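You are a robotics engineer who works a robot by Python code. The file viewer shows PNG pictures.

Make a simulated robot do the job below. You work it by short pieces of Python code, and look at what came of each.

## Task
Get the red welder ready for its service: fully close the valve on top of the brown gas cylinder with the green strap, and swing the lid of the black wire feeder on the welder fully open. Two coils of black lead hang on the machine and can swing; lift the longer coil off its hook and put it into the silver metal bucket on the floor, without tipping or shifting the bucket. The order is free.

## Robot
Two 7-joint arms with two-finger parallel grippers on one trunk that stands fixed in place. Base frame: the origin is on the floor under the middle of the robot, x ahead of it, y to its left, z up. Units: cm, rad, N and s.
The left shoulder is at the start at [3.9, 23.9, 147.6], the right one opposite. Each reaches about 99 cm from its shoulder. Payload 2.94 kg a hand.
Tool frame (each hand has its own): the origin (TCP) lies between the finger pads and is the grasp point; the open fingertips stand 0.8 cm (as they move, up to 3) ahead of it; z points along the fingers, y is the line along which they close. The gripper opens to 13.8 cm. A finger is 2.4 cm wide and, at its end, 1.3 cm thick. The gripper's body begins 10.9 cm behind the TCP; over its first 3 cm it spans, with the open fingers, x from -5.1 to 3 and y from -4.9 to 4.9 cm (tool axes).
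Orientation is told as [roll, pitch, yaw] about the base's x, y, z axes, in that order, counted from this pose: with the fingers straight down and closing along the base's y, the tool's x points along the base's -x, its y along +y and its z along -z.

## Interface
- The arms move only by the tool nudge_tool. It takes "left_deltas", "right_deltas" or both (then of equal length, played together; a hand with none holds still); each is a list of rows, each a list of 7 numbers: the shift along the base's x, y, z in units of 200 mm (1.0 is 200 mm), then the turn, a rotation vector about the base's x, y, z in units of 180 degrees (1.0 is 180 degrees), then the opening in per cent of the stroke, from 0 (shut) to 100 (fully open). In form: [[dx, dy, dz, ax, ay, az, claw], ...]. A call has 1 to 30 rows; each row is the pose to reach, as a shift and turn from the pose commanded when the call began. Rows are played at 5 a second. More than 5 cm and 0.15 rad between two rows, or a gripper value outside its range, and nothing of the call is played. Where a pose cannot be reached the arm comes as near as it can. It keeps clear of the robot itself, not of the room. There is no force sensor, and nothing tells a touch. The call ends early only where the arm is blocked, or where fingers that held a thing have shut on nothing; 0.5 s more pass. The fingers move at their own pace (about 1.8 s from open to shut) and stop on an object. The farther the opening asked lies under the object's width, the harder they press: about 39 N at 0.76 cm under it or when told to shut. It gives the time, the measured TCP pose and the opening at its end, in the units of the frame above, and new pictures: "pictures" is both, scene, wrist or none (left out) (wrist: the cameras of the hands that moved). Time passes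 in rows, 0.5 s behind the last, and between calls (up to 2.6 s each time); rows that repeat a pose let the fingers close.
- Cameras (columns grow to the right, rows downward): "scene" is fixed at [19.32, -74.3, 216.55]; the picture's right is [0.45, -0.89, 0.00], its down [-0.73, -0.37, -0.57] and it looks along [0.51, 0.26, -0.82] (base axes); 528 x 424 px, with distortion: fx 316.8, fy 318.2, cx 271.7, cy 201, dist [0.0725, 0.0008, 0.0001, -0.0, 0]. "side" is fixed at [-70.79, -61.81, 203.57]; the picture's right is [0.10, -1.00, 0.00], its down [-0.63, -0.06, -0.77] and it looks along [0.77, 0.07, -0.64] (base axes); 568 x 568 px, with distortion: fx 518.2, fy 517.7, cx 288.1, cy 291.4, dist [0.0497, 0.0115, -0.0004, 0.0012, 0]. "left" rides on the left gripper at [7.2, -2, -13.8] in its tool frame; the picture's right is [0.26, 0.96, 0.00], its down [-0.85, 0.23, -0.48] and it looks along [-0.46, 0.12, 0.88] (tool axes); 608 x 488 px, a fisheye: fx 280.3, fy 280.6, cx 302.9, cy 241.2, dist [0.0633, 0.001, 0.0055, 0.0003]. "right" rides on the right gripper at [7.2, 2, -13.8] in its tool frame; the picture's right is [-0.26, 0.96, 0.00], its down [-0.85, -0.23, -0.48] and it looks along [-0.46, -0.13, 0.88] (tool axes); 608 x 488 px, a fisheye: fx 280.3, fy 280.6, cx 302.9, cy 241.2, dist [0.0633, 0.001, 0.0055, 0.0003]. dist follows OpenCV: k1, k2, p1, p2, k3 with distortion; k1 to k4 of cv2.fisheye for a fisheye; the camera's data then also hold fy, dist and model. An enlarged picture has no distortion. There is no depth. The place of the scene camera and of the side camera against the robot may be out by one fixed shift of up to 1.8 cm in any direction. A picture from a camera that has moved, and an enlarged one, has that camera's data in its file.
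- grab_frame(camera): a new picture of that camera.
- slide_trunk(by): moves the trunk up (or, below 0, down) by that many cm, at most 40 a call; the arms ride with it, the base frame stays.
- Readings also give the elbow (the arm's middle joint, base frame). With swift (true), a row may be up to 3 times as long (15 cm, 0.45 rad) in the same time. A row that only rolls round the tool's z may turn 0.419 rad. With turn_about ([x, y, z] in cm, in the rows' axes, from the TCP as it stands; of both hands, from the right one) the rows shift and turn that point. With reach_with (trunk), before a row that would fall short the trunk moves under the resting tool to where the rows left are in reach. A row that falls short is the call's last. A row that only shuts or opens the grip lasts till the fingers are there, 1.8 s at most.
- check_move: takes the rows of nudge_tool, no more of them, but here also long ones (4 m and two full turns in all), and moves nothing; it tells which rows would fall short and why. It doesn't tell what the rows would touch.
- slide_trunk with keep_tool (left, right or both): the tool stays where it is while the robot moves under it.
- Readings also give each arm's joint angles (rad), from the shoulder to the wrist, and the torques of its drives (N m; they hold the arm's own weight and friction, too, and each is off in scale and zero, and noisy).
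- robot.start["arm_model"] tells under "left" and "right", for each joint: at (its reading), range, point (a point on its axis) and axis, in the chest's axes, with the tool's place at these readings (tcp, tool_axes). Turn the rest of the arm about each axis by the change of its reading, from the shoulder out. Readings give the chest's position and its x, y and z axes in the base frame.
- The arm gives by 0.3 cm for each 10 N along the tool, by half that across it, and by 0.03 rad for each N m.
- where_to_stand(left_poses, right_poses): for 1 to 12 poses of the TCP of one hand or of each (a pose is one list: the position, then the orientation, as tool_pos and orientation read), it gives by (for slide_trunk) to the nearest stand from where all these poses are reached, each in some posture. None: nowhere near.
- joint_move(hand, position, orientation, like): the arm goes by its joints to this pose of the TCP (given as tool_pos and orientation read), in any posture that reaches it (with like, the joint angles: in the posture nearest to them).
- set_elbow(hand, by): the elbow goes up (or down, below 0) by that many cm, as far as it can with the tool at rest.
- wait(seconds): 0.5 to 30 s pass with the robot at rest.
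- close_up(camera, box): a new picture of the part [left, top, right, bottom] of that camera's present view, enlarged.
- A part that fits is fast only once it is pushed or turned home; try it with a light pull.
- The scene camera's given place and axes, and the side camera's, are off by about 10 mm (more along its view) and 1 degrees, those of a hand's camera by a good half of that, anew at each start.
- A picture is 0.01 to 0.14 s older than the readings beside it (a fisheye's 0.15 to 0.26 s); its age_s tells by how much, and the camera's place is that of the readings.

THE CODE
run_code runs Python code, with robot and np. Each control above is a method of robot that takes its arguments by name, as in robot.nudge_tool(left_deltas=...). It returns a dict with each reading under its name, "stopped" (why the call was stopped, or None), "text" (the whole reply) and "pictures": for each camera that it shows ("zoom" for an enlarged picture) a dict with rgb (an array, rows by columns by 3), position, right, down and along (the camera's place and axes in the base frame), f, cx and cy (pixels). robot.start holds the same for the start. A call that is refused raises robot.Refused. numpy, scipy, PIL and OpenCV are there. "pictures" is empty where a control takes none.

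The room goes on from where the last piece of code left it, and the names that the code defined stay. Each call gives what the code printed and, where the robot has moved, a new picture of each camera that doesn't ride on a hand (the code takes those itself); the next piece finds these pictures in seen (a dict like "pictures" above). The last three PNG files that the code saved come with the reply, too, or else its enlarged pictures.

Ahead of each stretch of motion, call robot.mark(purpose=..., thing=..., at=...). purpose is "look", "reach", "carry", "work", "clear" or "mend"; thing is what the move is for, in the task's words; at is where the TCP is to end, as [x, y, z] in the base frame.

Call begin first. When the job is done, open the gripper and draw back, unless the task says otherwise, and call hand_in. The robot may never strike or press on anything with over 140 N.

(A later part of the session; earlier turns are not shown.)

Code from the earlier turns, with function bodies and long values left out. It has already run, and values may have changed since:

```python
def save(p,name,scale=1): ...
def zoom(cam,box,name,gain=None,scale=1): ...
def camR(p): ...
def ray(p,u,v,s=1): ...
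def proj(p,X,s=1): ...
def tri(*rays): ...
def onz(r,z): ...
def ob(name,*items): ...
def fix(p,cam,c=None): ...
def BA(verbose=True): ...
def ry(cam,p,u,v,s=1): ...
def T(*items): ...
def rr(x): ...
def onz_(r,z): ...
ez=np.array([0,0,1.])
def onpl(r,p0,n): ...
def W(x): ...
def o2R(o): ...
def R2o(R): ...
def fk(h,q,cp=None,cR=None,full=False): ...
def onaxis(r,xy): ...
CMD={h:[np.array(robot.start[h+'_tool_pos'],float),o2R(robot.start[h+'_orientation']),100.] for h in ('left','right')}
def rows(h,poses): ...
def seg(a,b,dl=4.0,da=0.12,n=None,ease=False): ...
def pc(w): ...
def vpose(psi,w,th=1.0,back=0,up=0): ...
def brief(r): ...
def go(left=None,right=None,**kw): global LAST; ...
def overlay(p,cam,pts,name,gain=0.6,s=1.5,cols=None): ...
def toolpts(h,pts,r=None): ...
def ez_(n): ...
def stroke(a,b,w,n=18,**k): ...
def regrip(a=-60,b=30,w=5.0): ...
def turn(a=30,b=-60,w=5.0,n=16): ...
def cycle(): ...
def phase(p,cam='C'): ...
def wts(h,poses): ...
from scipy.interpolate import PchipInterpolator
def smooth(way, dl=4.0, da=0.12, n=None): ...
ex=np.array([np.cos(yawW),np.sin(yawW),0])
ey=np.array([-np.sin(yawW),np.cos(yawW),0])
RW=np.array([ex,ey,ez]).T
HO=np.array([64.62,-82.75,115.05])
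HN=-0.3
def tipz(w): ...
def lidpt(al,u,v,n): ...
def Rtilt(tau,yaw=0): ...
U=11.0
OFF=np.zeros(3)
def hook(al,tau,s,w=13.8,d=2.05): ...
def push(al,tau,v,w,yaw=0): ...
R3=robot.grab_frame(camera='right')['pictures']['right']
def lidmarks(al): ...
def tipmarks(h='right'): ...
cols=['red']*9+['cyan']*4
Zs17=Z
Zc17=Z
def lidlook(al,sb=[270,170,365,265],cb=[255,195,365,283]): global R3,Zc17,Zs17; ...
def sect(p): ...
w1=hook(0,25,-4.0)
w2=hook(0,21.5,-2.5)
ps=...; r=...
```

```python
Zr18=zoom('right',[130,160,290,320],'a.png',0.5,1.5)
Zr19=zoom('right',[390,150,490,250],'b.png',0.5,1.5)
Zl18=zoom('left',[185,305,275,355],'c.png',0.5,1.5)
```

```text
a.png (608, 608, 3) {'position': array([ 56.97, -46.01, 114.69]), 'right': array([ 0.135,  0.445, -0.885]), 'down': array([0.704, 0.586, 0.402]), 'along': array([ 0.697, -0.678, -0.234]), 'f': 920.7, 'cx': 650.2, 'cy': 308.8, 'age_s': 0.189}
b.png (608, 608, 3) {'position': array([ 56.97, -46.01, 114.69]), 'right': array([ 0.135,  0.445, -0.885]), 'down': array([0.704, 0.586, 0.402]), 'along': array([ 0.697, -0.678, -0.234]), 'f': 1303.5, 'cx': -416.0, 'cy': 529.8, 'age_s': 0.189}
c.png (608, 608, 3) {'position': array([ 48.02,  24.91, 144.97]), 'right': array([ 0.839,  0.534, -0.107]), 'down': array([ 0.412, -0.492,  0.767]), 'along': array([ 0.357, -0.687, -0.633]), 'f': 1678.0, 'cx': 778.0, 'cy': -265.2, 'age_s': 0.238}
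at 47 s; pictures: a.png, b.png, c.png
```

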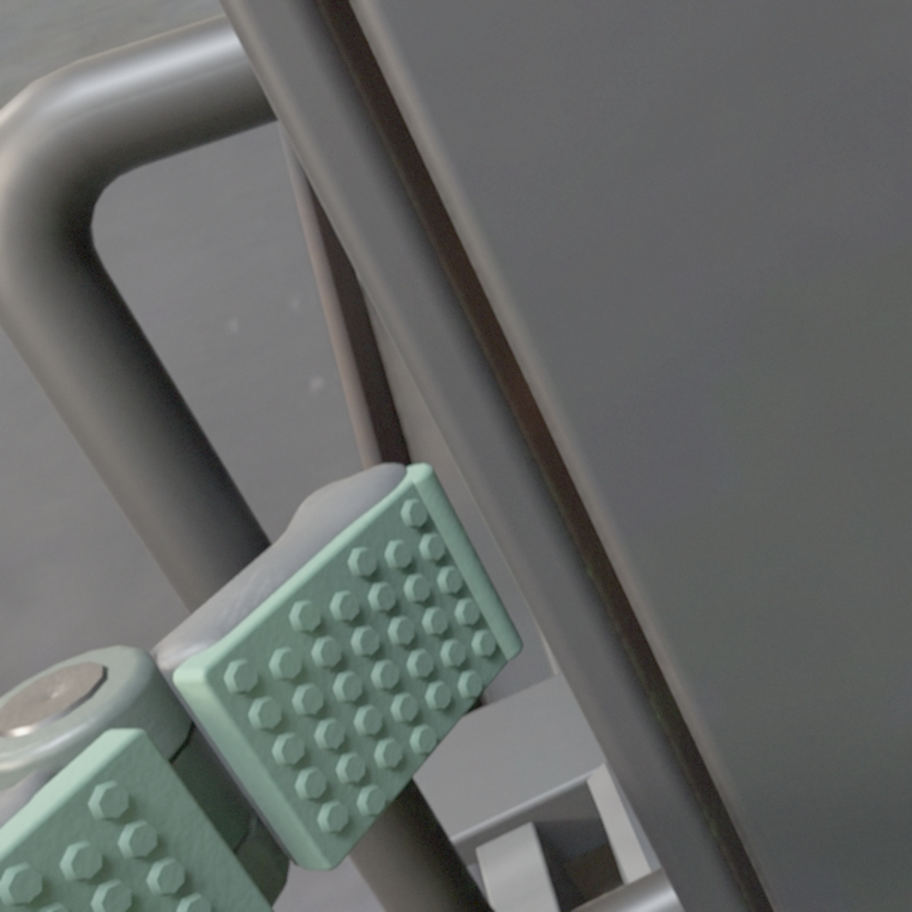

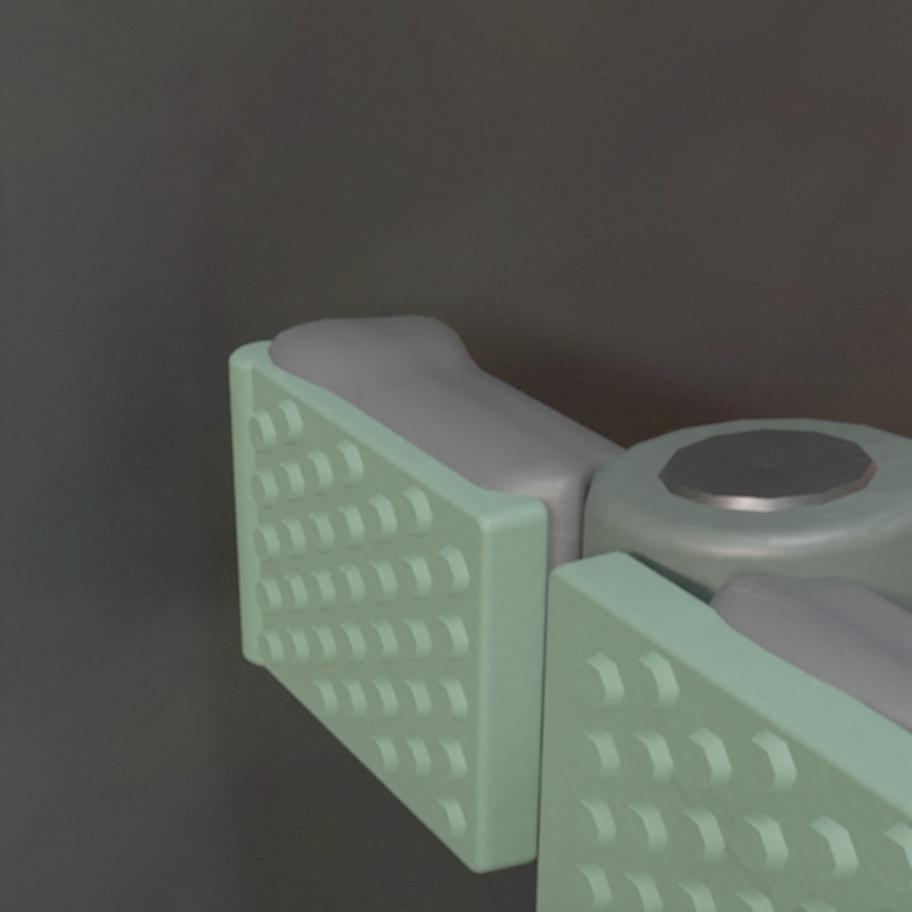

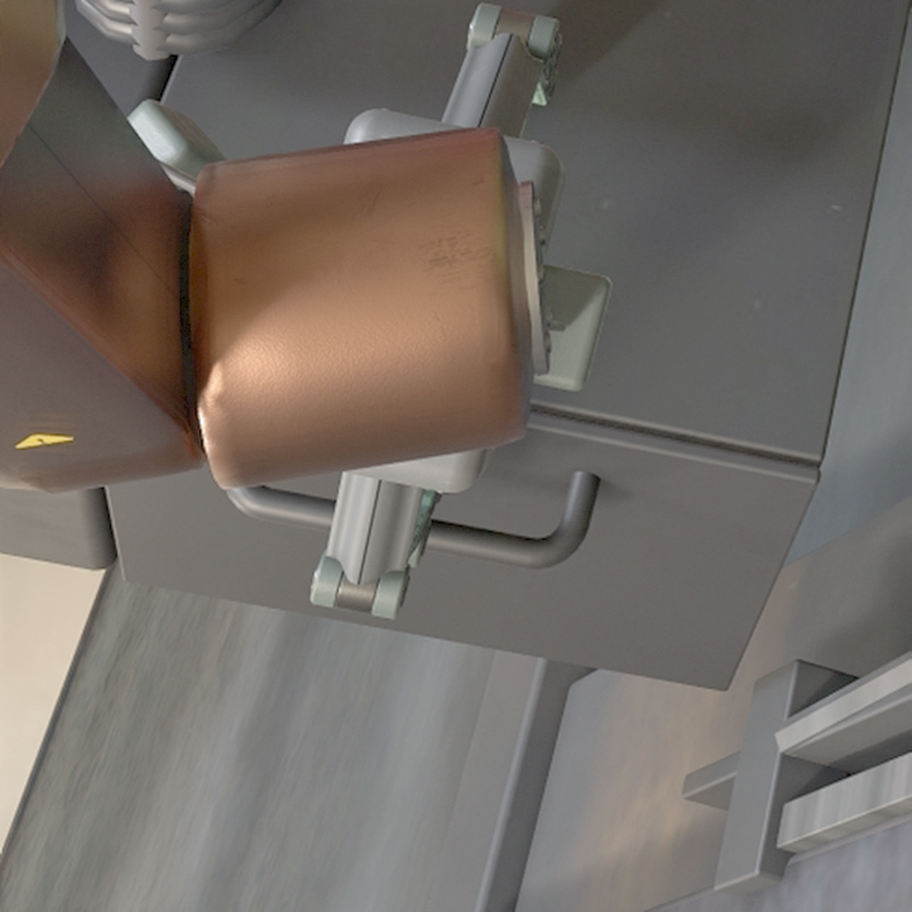

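```python
def low(a,h,tau,w,yaw=0):
    R=Rtilt(tau,yaw); tip=HO+U*ex+a*ey+h*ez
    return [tip-R@np.array([0,w/2,tipz(w)])+OFF,R,pc(w)]
print(sect(CMD['right']))
for uv in ((468,480),(535,480),(560,480)): print((onpl(ry('R',Zr18,*uv,1.5),HO+24.75*ey,ey)-HO)@RW)
ps=smooth([CMD['right'],low(29.2,-9.5,24,13.8),low(28.6,-3.5,26.5,8.0),low(25.6,-1.2,27,7)],n=10)
for p in ps: print(*sect(p),round(p[2]*0.138,1))
robot.mark(purpose='mend',thing='lid of the black wire feeder',at=ps[-1][0].round(1).tolist())
r=go(right=ps)
lidlook(0,sb=[285,195,345,255],cb=[262,215,332,271])
Zr20=robot.close_up(camera='right',box=[300,130,440,270])['pictures']['zoom']
overlay(Zr20,'R',[lidpt(0,u,24.75,n) for u in (9.8,12.2) for n in (0,-0.6,-0.8)]+tipmarks(),'a.png',cols=['red']*6+['cyan']*4)
```

```text
(array([11.  , 20.03,  2.  ]), array([ 11.  ,  25.53, -10.66]))
[ 8.921 24.75   0.086]
[ 9.149 24.75  -0.387]
[ 9.237 24.75  -0.569]
rows 10 max step 1.7 0.017
[11.   20.8   2.06] [ 11.    26.31 -10.59] 13.8
[11.   21.87  2.29] [ 11.    27.4  -10.35] 13.8
[11.   22.99  2.74] [11.   28.57 -9.88] 13.8
[11.   23.86  3.27] [11.   29.43 -9.12] 13.6
[11.   24.32  3.3 ] [11.   29.24 -7.2 ] 11.6
[11.   24.83  3.35] [11.   28.81 -4.77] 9.0
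[11.   24.99  3.82] [11.   28.49 -3.17] 7.8
[11.   24.3   4.34] [11.   27.6  -2.19] 7.3
[11.   23.27  4.75] [11.   26.47 -1.54] 7.1
[11.   22.42  5.04] [11.  25.6 -1.2] 7.0
t 50.0 stopped None chest [2.86, 0.02, 119.08]
left [53.81, 14.26, 135.03] [-0.007, -0.4, -1.247] w 13.66 elbow [34.83, 45.14, 134.73] 
   q [1.791, 1.075, -0.635, 1.679, 2.073, -1.885, 0.04] tau [22.11, 5.13, 8.19, -2.0, -0.98, 0.72, -0.03]
   err [-0.19  0.26  0.03] [-0.002  0.006  0.   ]
right [67.0, -54.09, 118.24] [-1.099, 0.0, 0.308] w 7.07 elbow [37.05, -4.97, 133.43] 
   q [2.182, -0.157, 2.105, 1.801, 0.998, 0.41, 1.878] tau [25.97, 8.64, -12.06, -3.2, 1.12, -1.36, -0.17]
   err [-0.04  0.08  0.01] [ 0.001  0.    -0.001]
at 50 s; pictures: scene, side, b.png, c.png, a.png
```

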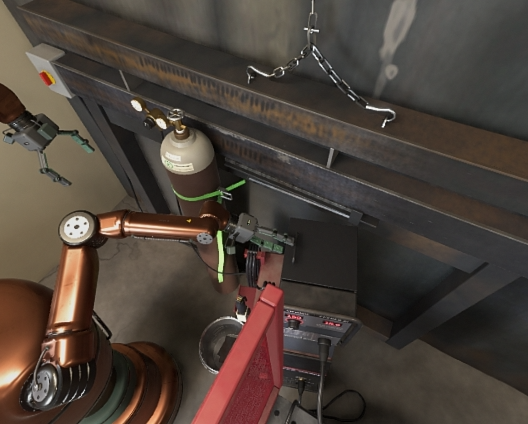

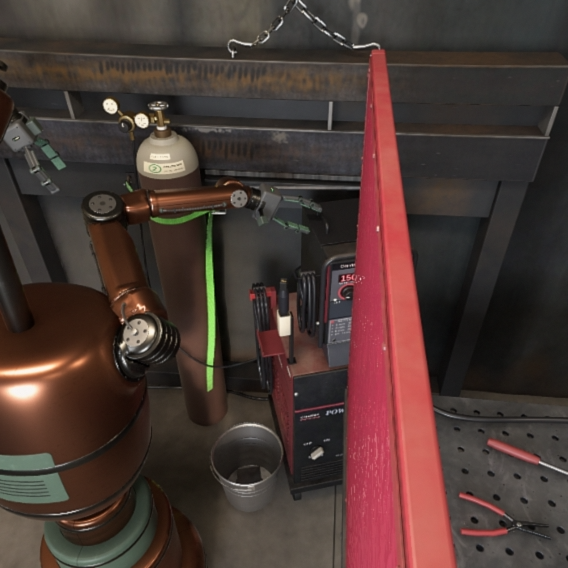

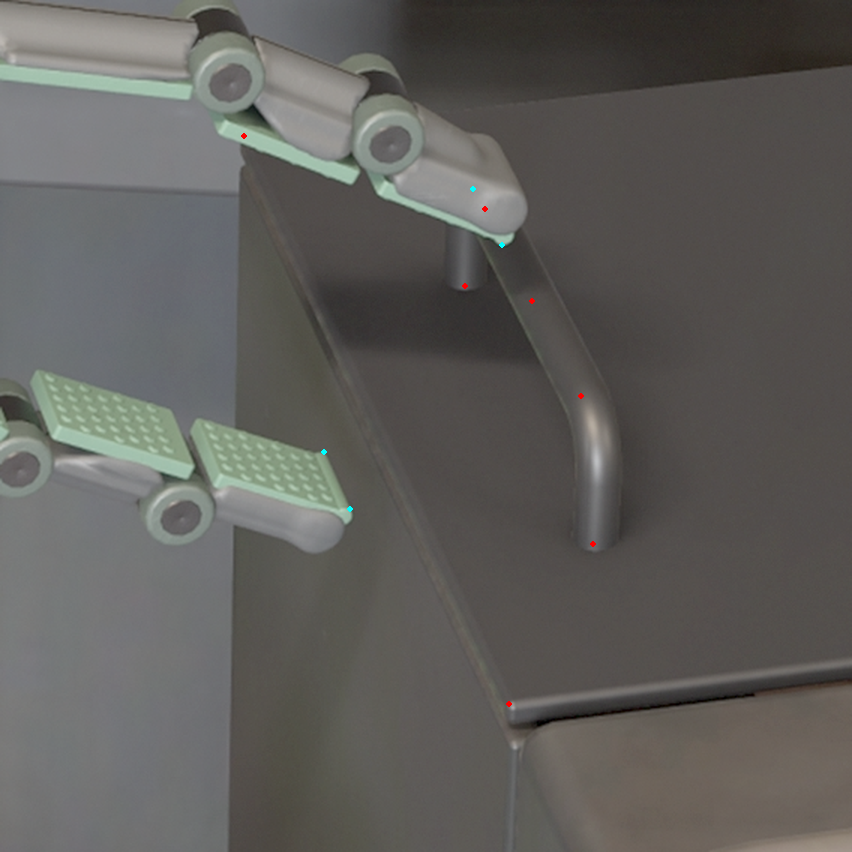

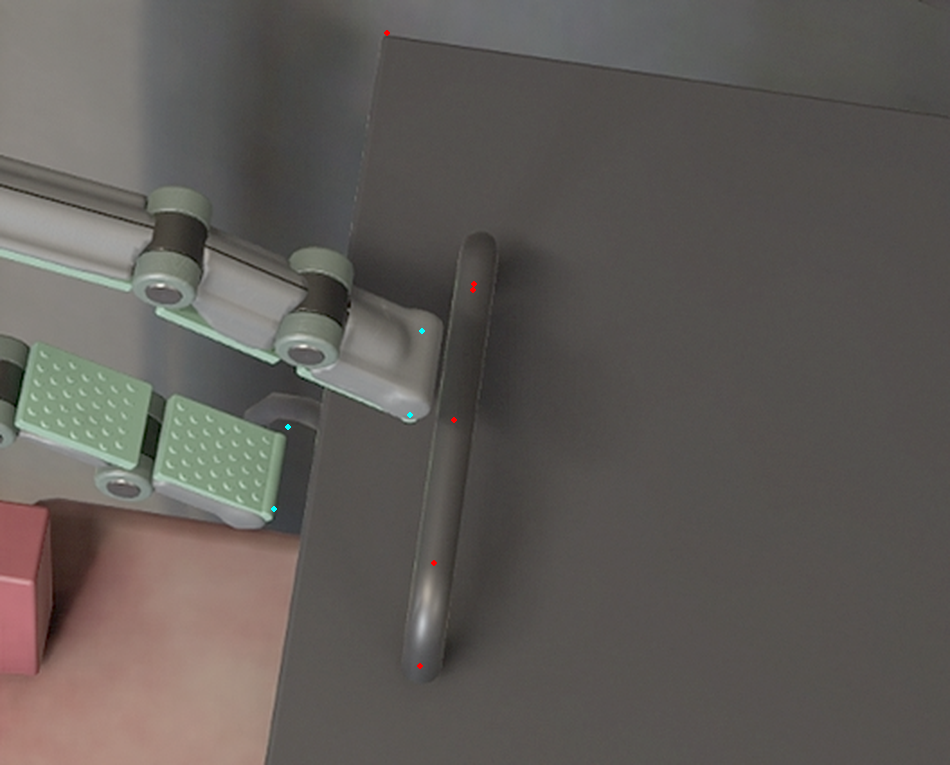

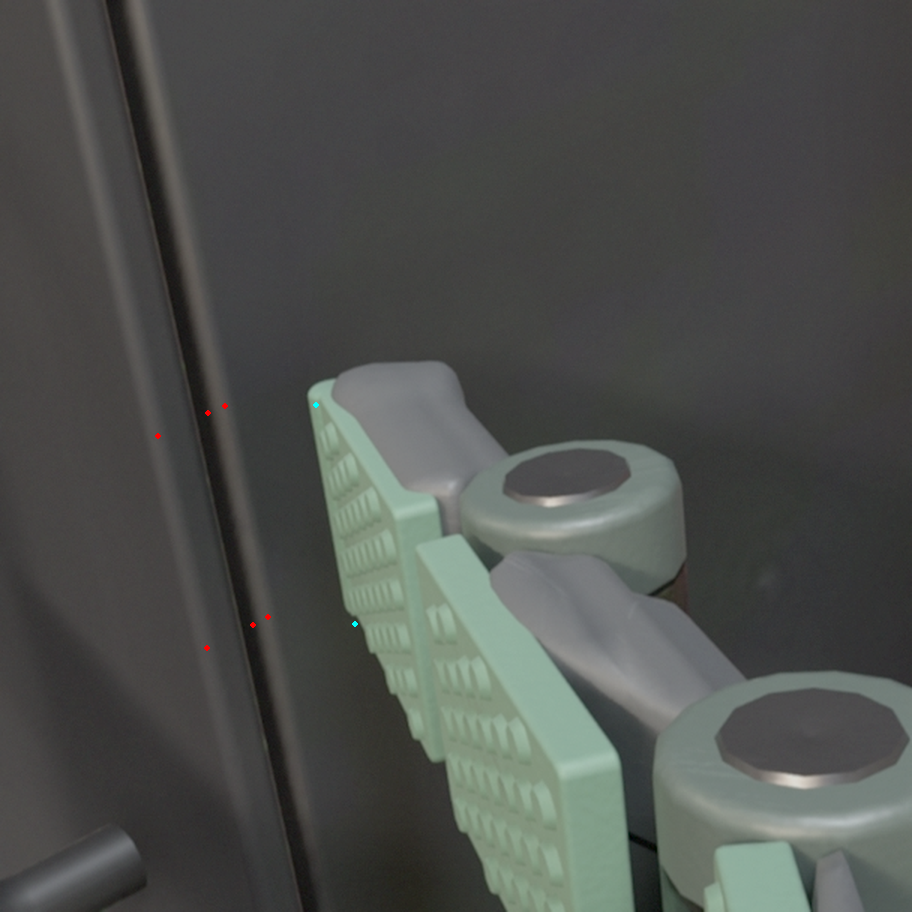

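```python
ps=[low(a,h,t,7) for a,h,t in [(25.0,-1.05,27),(24.5,-0.95,27),(24.15,-0.9,27),(24.1,-0.55,27),(24.05,-0.1,27),(24.0,0.5,26.5),(23.85,1.2,26),(23.7,1.9,25.5),(23.55,2.5,25)]]
robot.mark(purpose='work',thing='lid of the black wire feeder',at=ps[-1][0].round(1).tolist())
r=go(right=ps)
lidlook(7,sb=[285,195,345,255],cb=[262,215,332,271])
Zr21=zoom('right',[280,130,420,270],'a.png',0.55,1.5)
```

```text
t 52.3 stopped None chest [2.88, 0.15, 119.2]
left [53.78, 14.46, 135.03] [-0.005, -0.402, -1.246] w 13.66 elbow [34.83, 45.14, 134.73] 
   q [1.791, 1.075, -0.635, 1.679, 2.073, -1.885, 0.04] tau [21.76, 5.94, 8.31, -2.09, -0.97, 0.68, -0.06]
   err [-0.22  0.46  0.03] [-0.003  0.004  0.002]
right [67.58, -54.97, 121.7] [-1.1, 0.009, 0.311] w 7.29 elbow [37.46, -6.07, 134.67] 
   q [2.19, -0.119, 2.051, 1.745, 0.979, 0.469, 1.848] tau [27.52, 14.77, -19.22, -4.08, 0.75, -5.05, -0.14]
   err [-0.04  1.   -0.2 ] [0.03  0.019 0.002]
a.png (608, 608, 3) {'position': array([ 56.64, -44.69, 126.28]), 'right': array([ 0.107,  0.496, -0.862]), 'down': array([0.713, 0.566, 0.414]), 'along': array([ 0.693, -0.658, -0.293]), 'f': 1116.4, 'cx': 95.1, 'cy': 486.6, 'age_s': 0.174}
at 52 s; pictures: scene, side, b.png, c.png, a.png
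```

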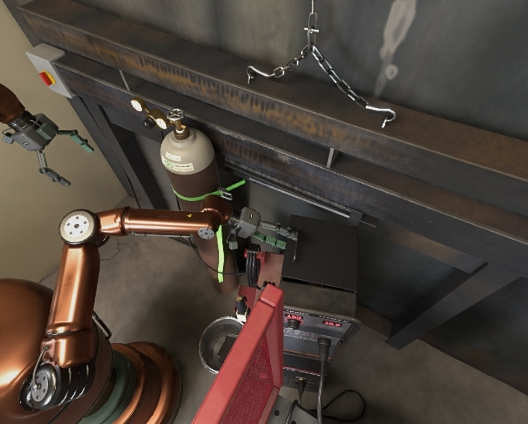

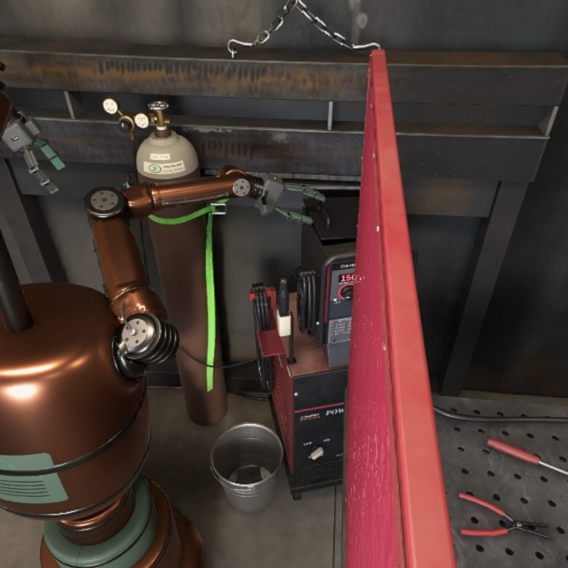

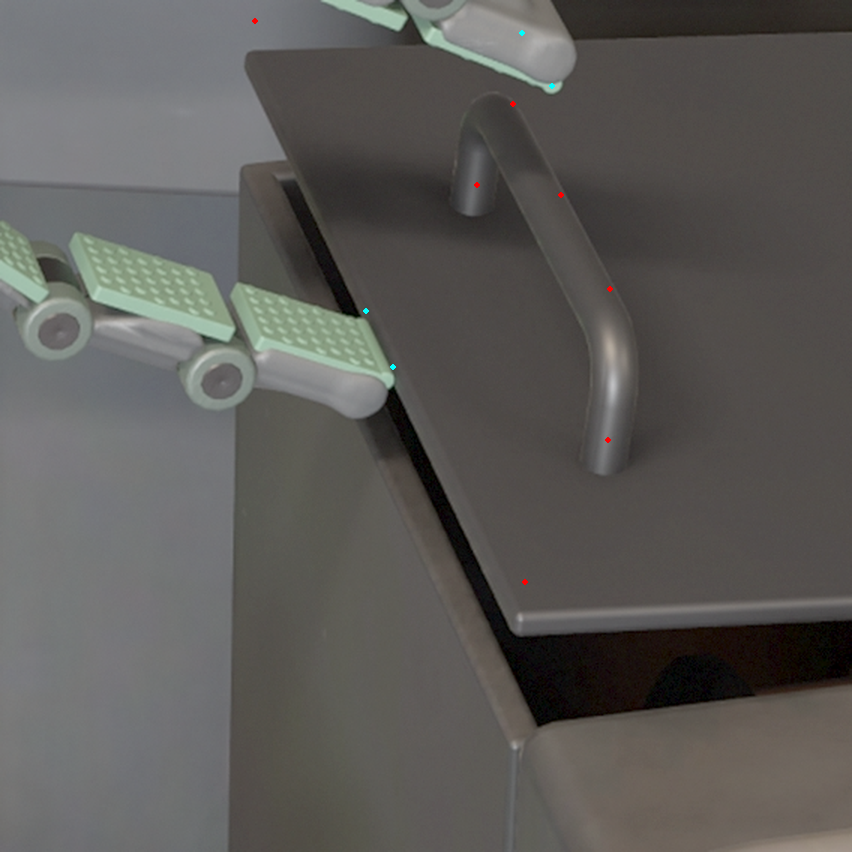

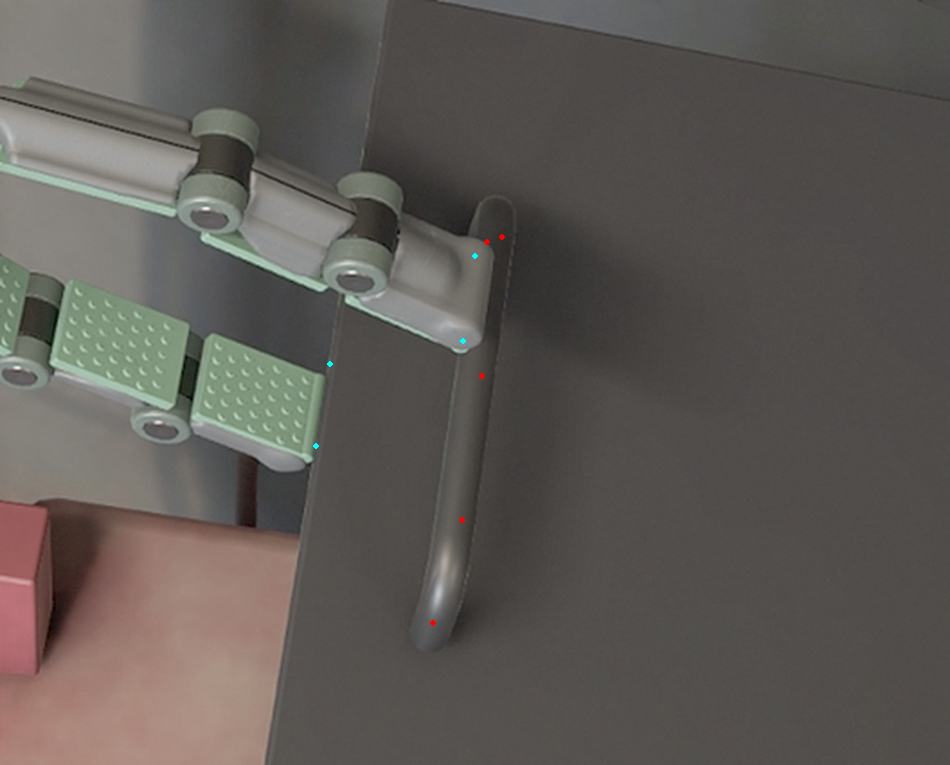

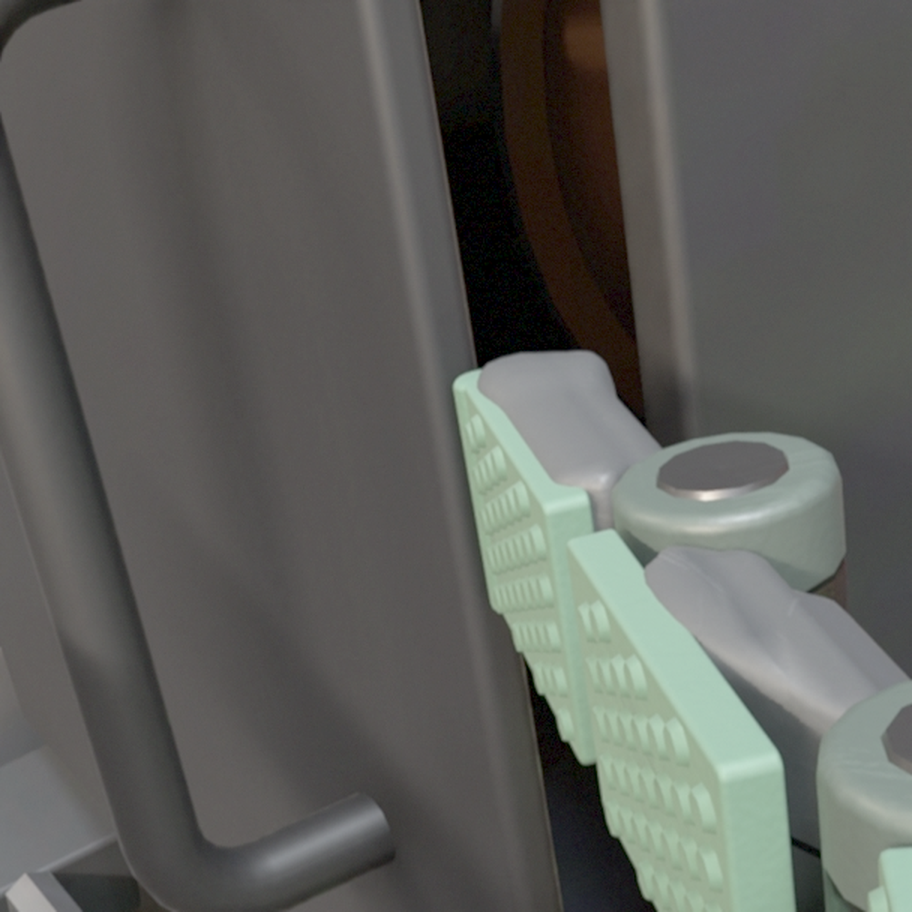

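```python
def arc(al,tau,rad,w=7,yaw=0):
    a=np.radians(al); return low(rad*np.cos(a),rad*np.sin(a)+HN,tau,w,yaw)
fa=PchipInterpolator([6.8,20,40],[[25,23.72],[9,23.9],[0,23.85]])
ps=[]
for t in ez_(14):
    al=6.8+(40-6.8)*t**1.15; ps.append(arc(al,*fa(al)))
print(robot.check_move(right_deltas=rows('right',ps))['text'])
robot.mark(purpose='work',thing='lid of the black wire feeder',at=ps[-1][0].round(1).tolist())
r=go(right=ps)
lidlook(40,sb=[280,150,375,245],cb=[262,185,372,273])
Zr22=zoom('right',[280,130,420,270],'a.png',0.55,1.5)
```

```text
every row is in reach
t 55.7 stopped None chest [2.86, 0.05, 119.2]
left [53.86, 14.23, 134.95] [-0.007, -0.4, -1.246] w 13.66 elbow [35.04, 45.58, 134.67] 
   q [1.787, 1.075, -0.635, 1.681, 2.073, -1.883, 0.04] tau [22.33, 5.02, 8.39, -2.18, -0.91, 0.68, -0.05]
   err [-0.14  0.23 -0.05] [-0.002  0.006  0.001]
right [68.76, -59.26, 133.71] [-1.568, -0.002, 0.309] w 7.08 elbow [39.59, -6.64, 129.25] 
   q [2.018, -0.157, 1.787, 1.716, 0.946, 0.209, 1.979] tau [26.91, 8.71, -12.34, -1.76, 0.95, -1.5, -0.11]
   err [0.06 0.08 0.13] [ 0.003 -0.001  0.   ]
a.png (608, 608, 3) {'position': array([ 57.76, -48.28, 131.79]), 'right': array([ 0.25 ,  0.083, -0.965]), 'down': array([0.664, 0.71 , 0.233]), 'along': array([ 0.704, -0.699,  0.122]), 'f': 1116.4, 'cx': 95.1, 'cy': 486.6, 'age_s': 0.175}
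at 56 s; pictures: scene, side, b.png, c.png, a.png
```

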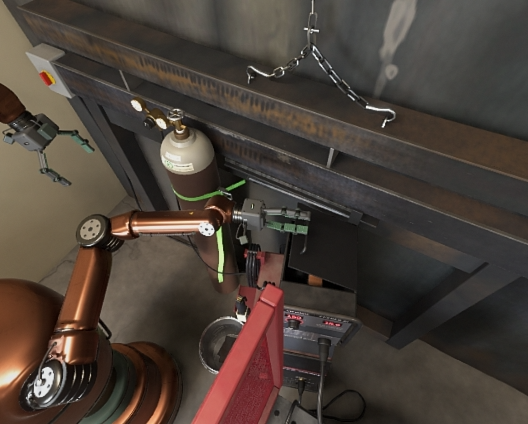

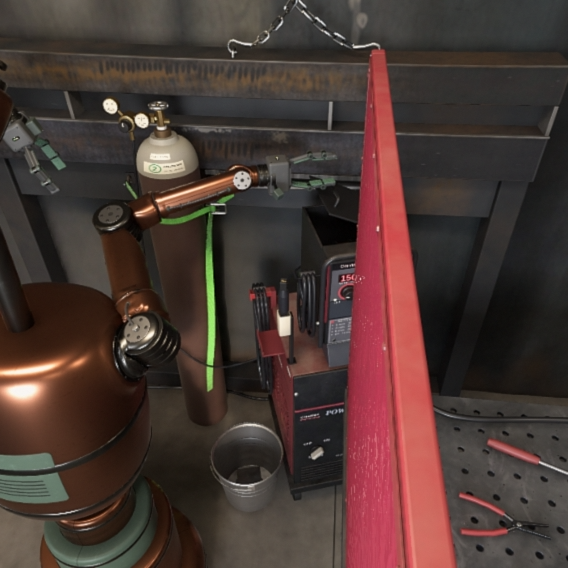

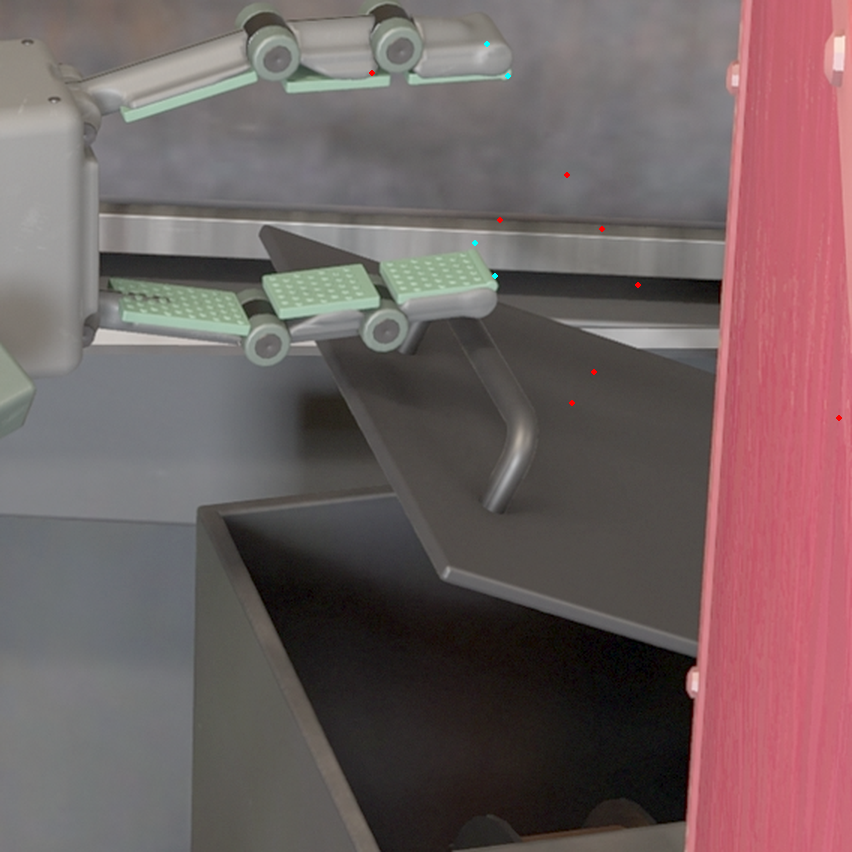

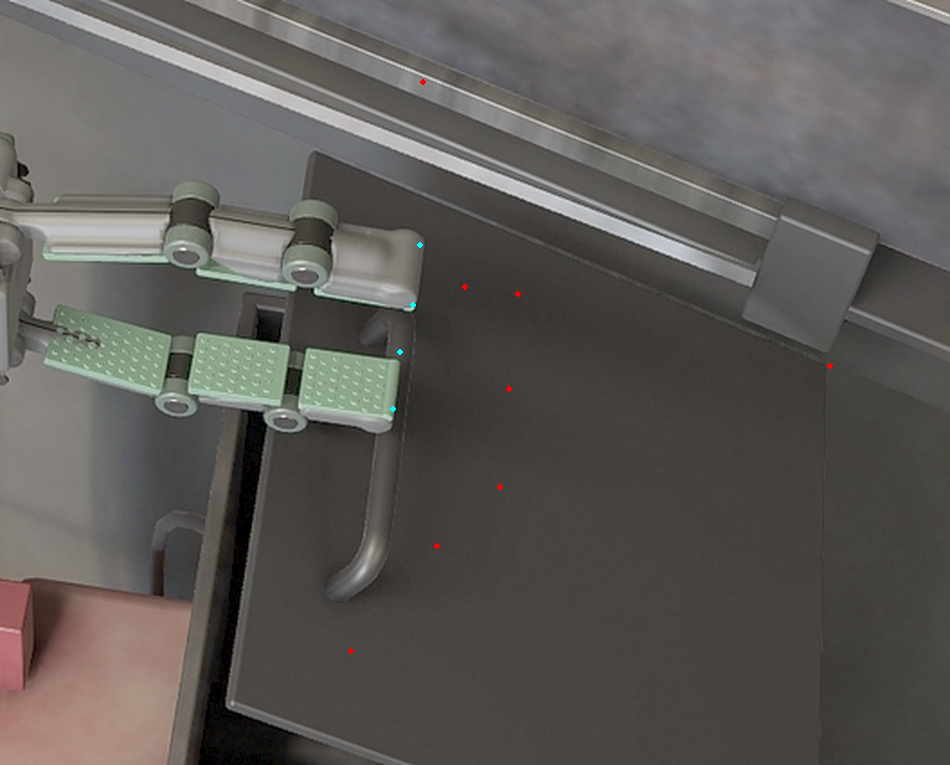

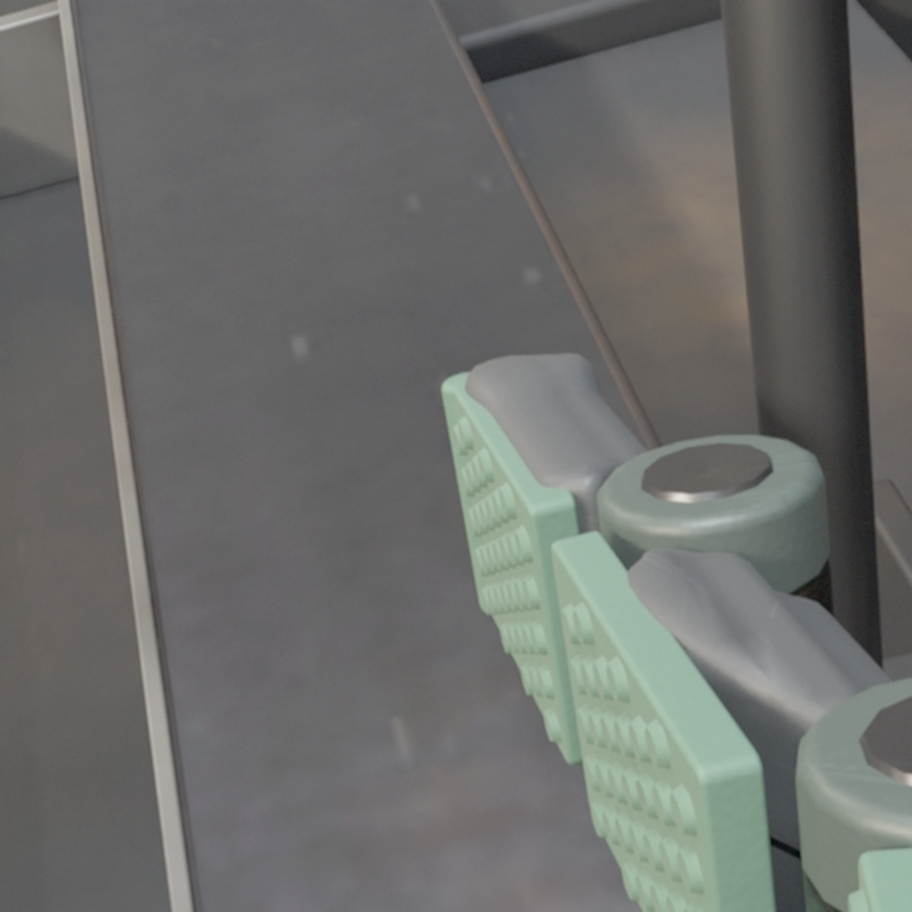

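```python
for it in ((('S',Zs17,448,569,1.5),('C',Zc17,230,704,1.8)),(('S',Zs17,265,226,1.5),('C',Zc17,315,151,1.8))):
    X,e=T(*it); q=(X-HO)@RW; print(q,e,np.degrees(np.arctan2(q[2],q[1])),np.hypot(q[1],q[2]))
lidlook(25,sb=[280,150,375,245],cb=[262,185,372,273])
```

```text
[-0.188 22.565 10.46 ] [0.02, 0.02] 24.86962824837811 24.871898905381247
[23.917 22.514 10.43 ] [0.01, 0.01] 24.856600621145443 24.812736326612974
at 56 s; pictures: a.png, b.png, c.png
```

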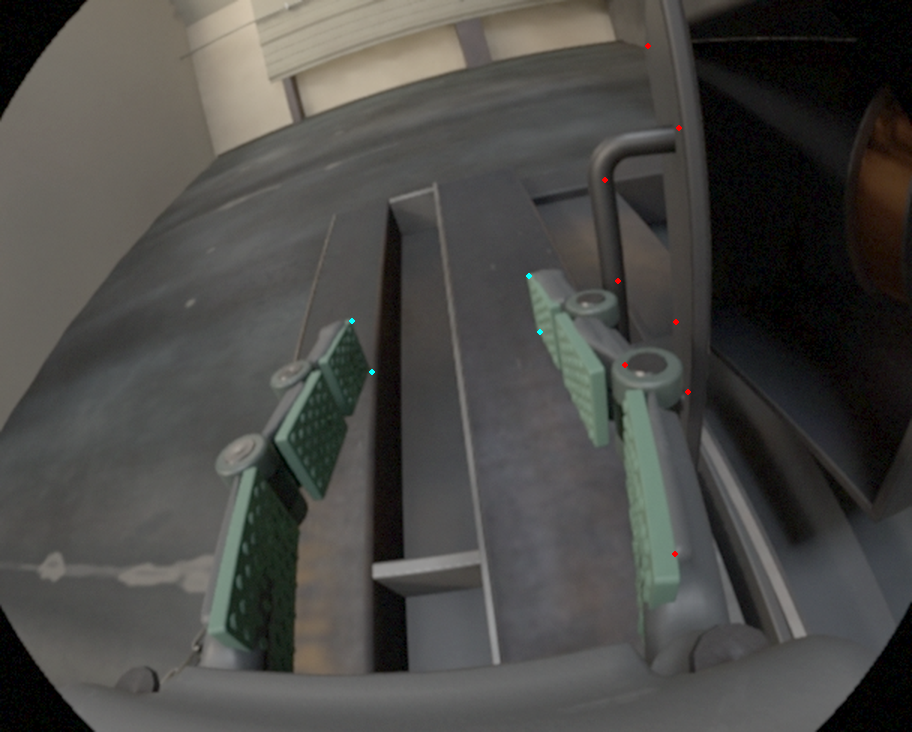

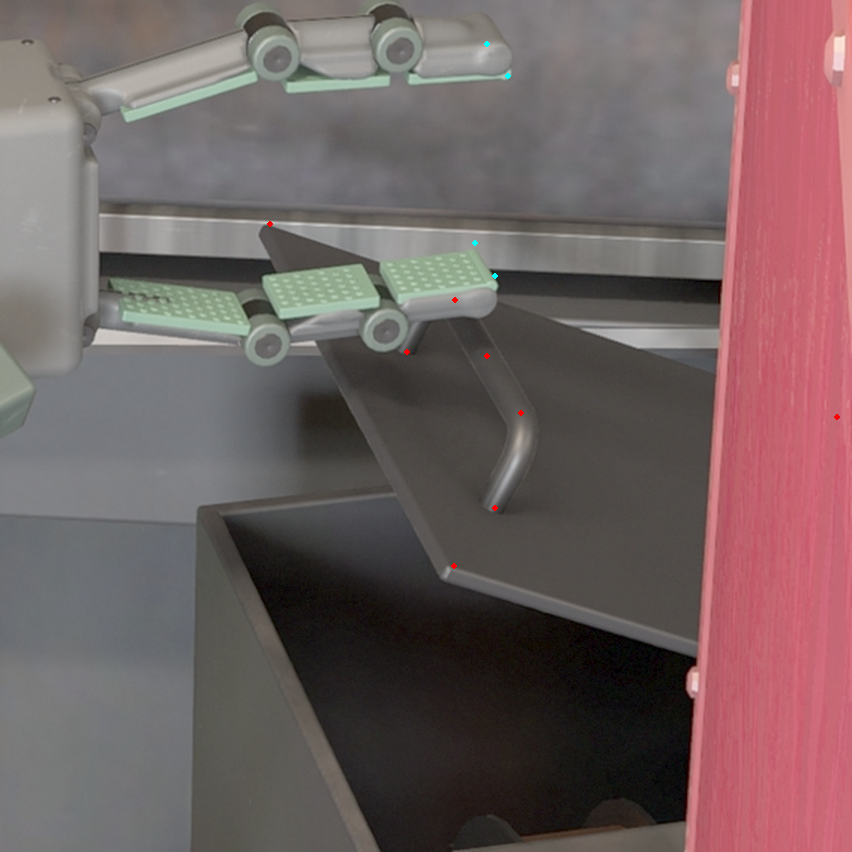

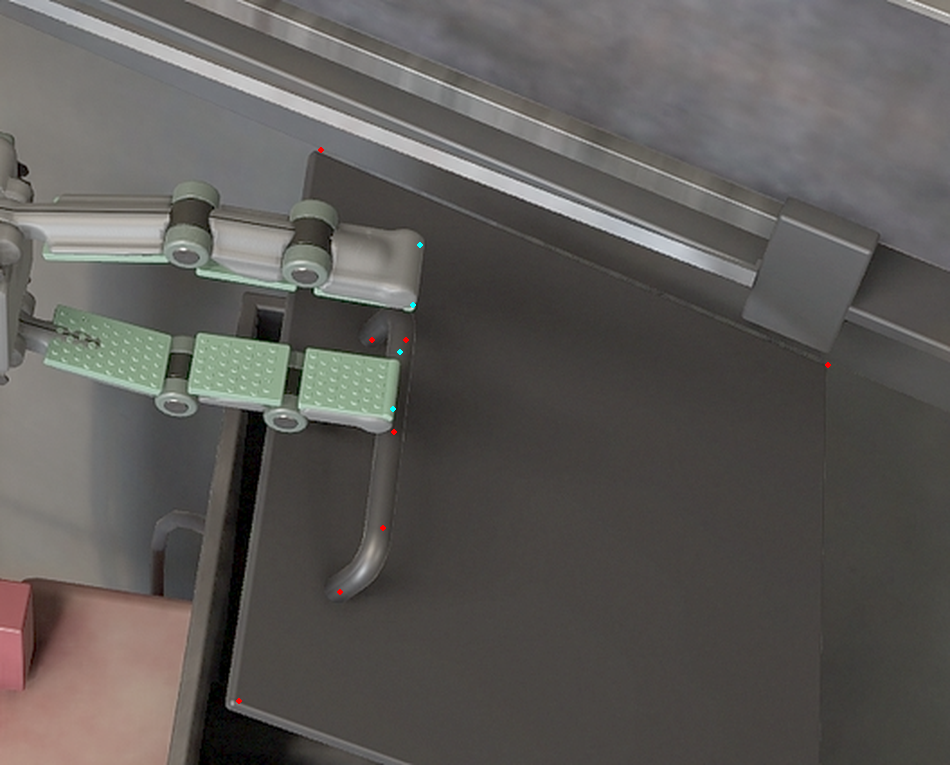

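```python
def tcp_ah(a,h,tau=0,w=0,yaw=0): return [HO+U*ex+a*ey+h*ez,Rtilt(tau,yaw),pc(w)]
def ball(al,v=20.5,tau=0,yaw=0):
    R=Rtilt(tau,yaw); c=lidpt(al,U,v,-1.3)
    return [c-R@np.array([0,-0.65*np.sign(90-al+tau+1e-6)*min(1,abs(90-al+tau)/10),tipz(0)-0.65]),R,0.]
way=[CMD['right'],tcp_ah(27.0,16.2,w=1),tcp_ah(27.8,10),tcp_ah(25.5,6.3),ball(23.5),ball(35),ball(50),ball(67),ball(85)]
ps=smooth(way,n=26)
for p in ps: print(*sect(p),round(p[2]*0.138,1))
print(robot.check_move(right_deltas=rows('right',ps+[ball(95),ball(105,yaw=5),ball(112,yaw=12)]))['text'])
```

```text
rows 26 max step 2.44 0.0
[11.   19.2  21.44] [11.   19.2  15.46] 6.0
[11.   20.39 20.6 ] [11.   20.39 15.87] 4.7
[11.   21.74 19.54] [11.   21.74 16.15] 3.4
[11.   23.06 18.31] [11.   23.06 16.19] 2.1
[11.   24.05 17.07] [11.   24.05 15.89] 1.2
[11.   24.52 15.76] [11.   24.52 15.05] 0.7
[11.   24.88 13.77] [11.   24.88 13.45] 0.3
[11.   25.12 11.48] [11.   25.12 11.42] 0.1
[11.   25.12  9.43] [11.   25.12  9.43] 0.0
[11.   24.11  7.21] [11.   24.11  7.21] 0.0
[11.   22.58  6.3 ] [11.   22.58  6.3 ] 0.0
[11.   20.24  6.3 ] [11.   20.24  6.3 ] 0.0
[11.   18.33  6.37] [11.   18.33  6.37] 0.0
[11.   17.4   8.28] [11.   17.4   8.28] 0.0
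[11.   16.41 10.46] [11.   16.41 10.46] 0.0
[11.   15.13 12.17] [11.   15.13 12.17] 0.0
[11.   13.73 13.7 ] [11.   13.73 13.7 ] 0.0
[11.   12.26 14.99] [11.   12.26 14.99] 0.0
[11.   10.71 16.13] [11.   10.71 16.13] 0.0
[11.    9.16 17.08] [11.    9.16 17.08] 0.0
[11.    7.69 17.81] [11.    7.69 17.81] 0.0
[11.   6.3 18.4] [11.   6.3 18.4] 0.0
[11.    5.02 18.89] [11.    5.02 18.89] 0.0
[11.    3.88 19.26] [11.    3.88 19.26] 0.0
[11.    2.91 19.53] [11.    2.91 19.53] 0.0
[11.    2.13 19.71] [11.    2.13 19.71] 0.0
every row is in reach
at 56 s; pictures: scene, side
```

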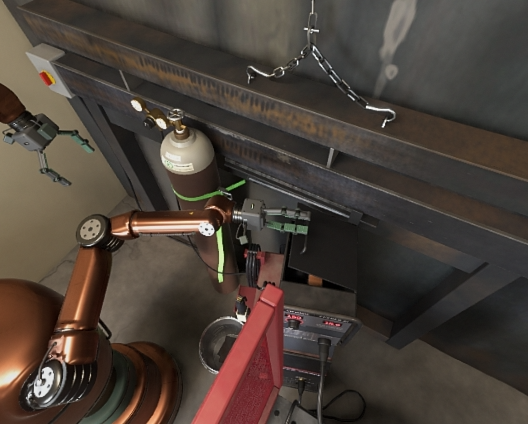

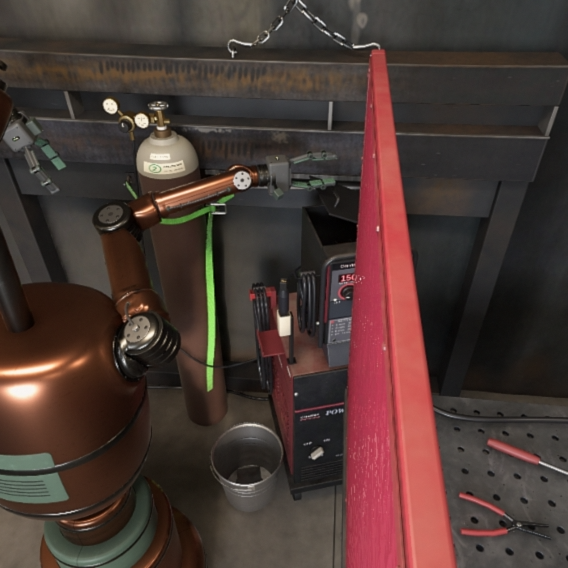

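```python
way=[CMD['right'],tcp_ah(27.0,16.2,w=1),tcp_ah(27.8,10),tcp_ah(25.5,6.1),ball(23.2),ball(35),ball(47),ball(59),ball(70)]
ps=smooth(way,n=23)
robot.mark(purpose='work',thing='lid of the black wire feeder',at=ps[-1][0].round(1).tolist())
r=go(right=ps)
lidlook(70,sb=[280,130,400,250],cb=[272,165,402,269])
```

```text
rows 23 max step 2.49 0.0
t 60.8 stopped None chest [2.89, 0.04, 119.21]
left [53.89, 14.21, 134.95] [-0.007, -0.4, -1.246] w 13.66 elbow [34.87, 45.44, 134.61] 
   q [1.787, 1.075, -0.635, 1.681, 2.073, -1.883, 0.04] tau [22.35, 5.4, 8.22, -2.36, -0.96, 0.64, -0.06]
   err [-0.11  0.21 -0.05] [-0.002  0.006  0.001]
right [72.13, -69.67, 133.08] [-1.569, 0.0, 0.312] w 0.01 elbow [42.94, -16.55, 129.53] 
   q [1.925, 0.11, 1.785, 1.452, 0.981, 0.175, 1.97] tau [31.41, 10.51, -15.53, -1.46, 1.17, -2.76, -0.15]
   err [0.05 0.28 0.06] [0.002 0.001 0.003]
at 61 s; pictures: scene, side, a.png, b.png, c.png
```

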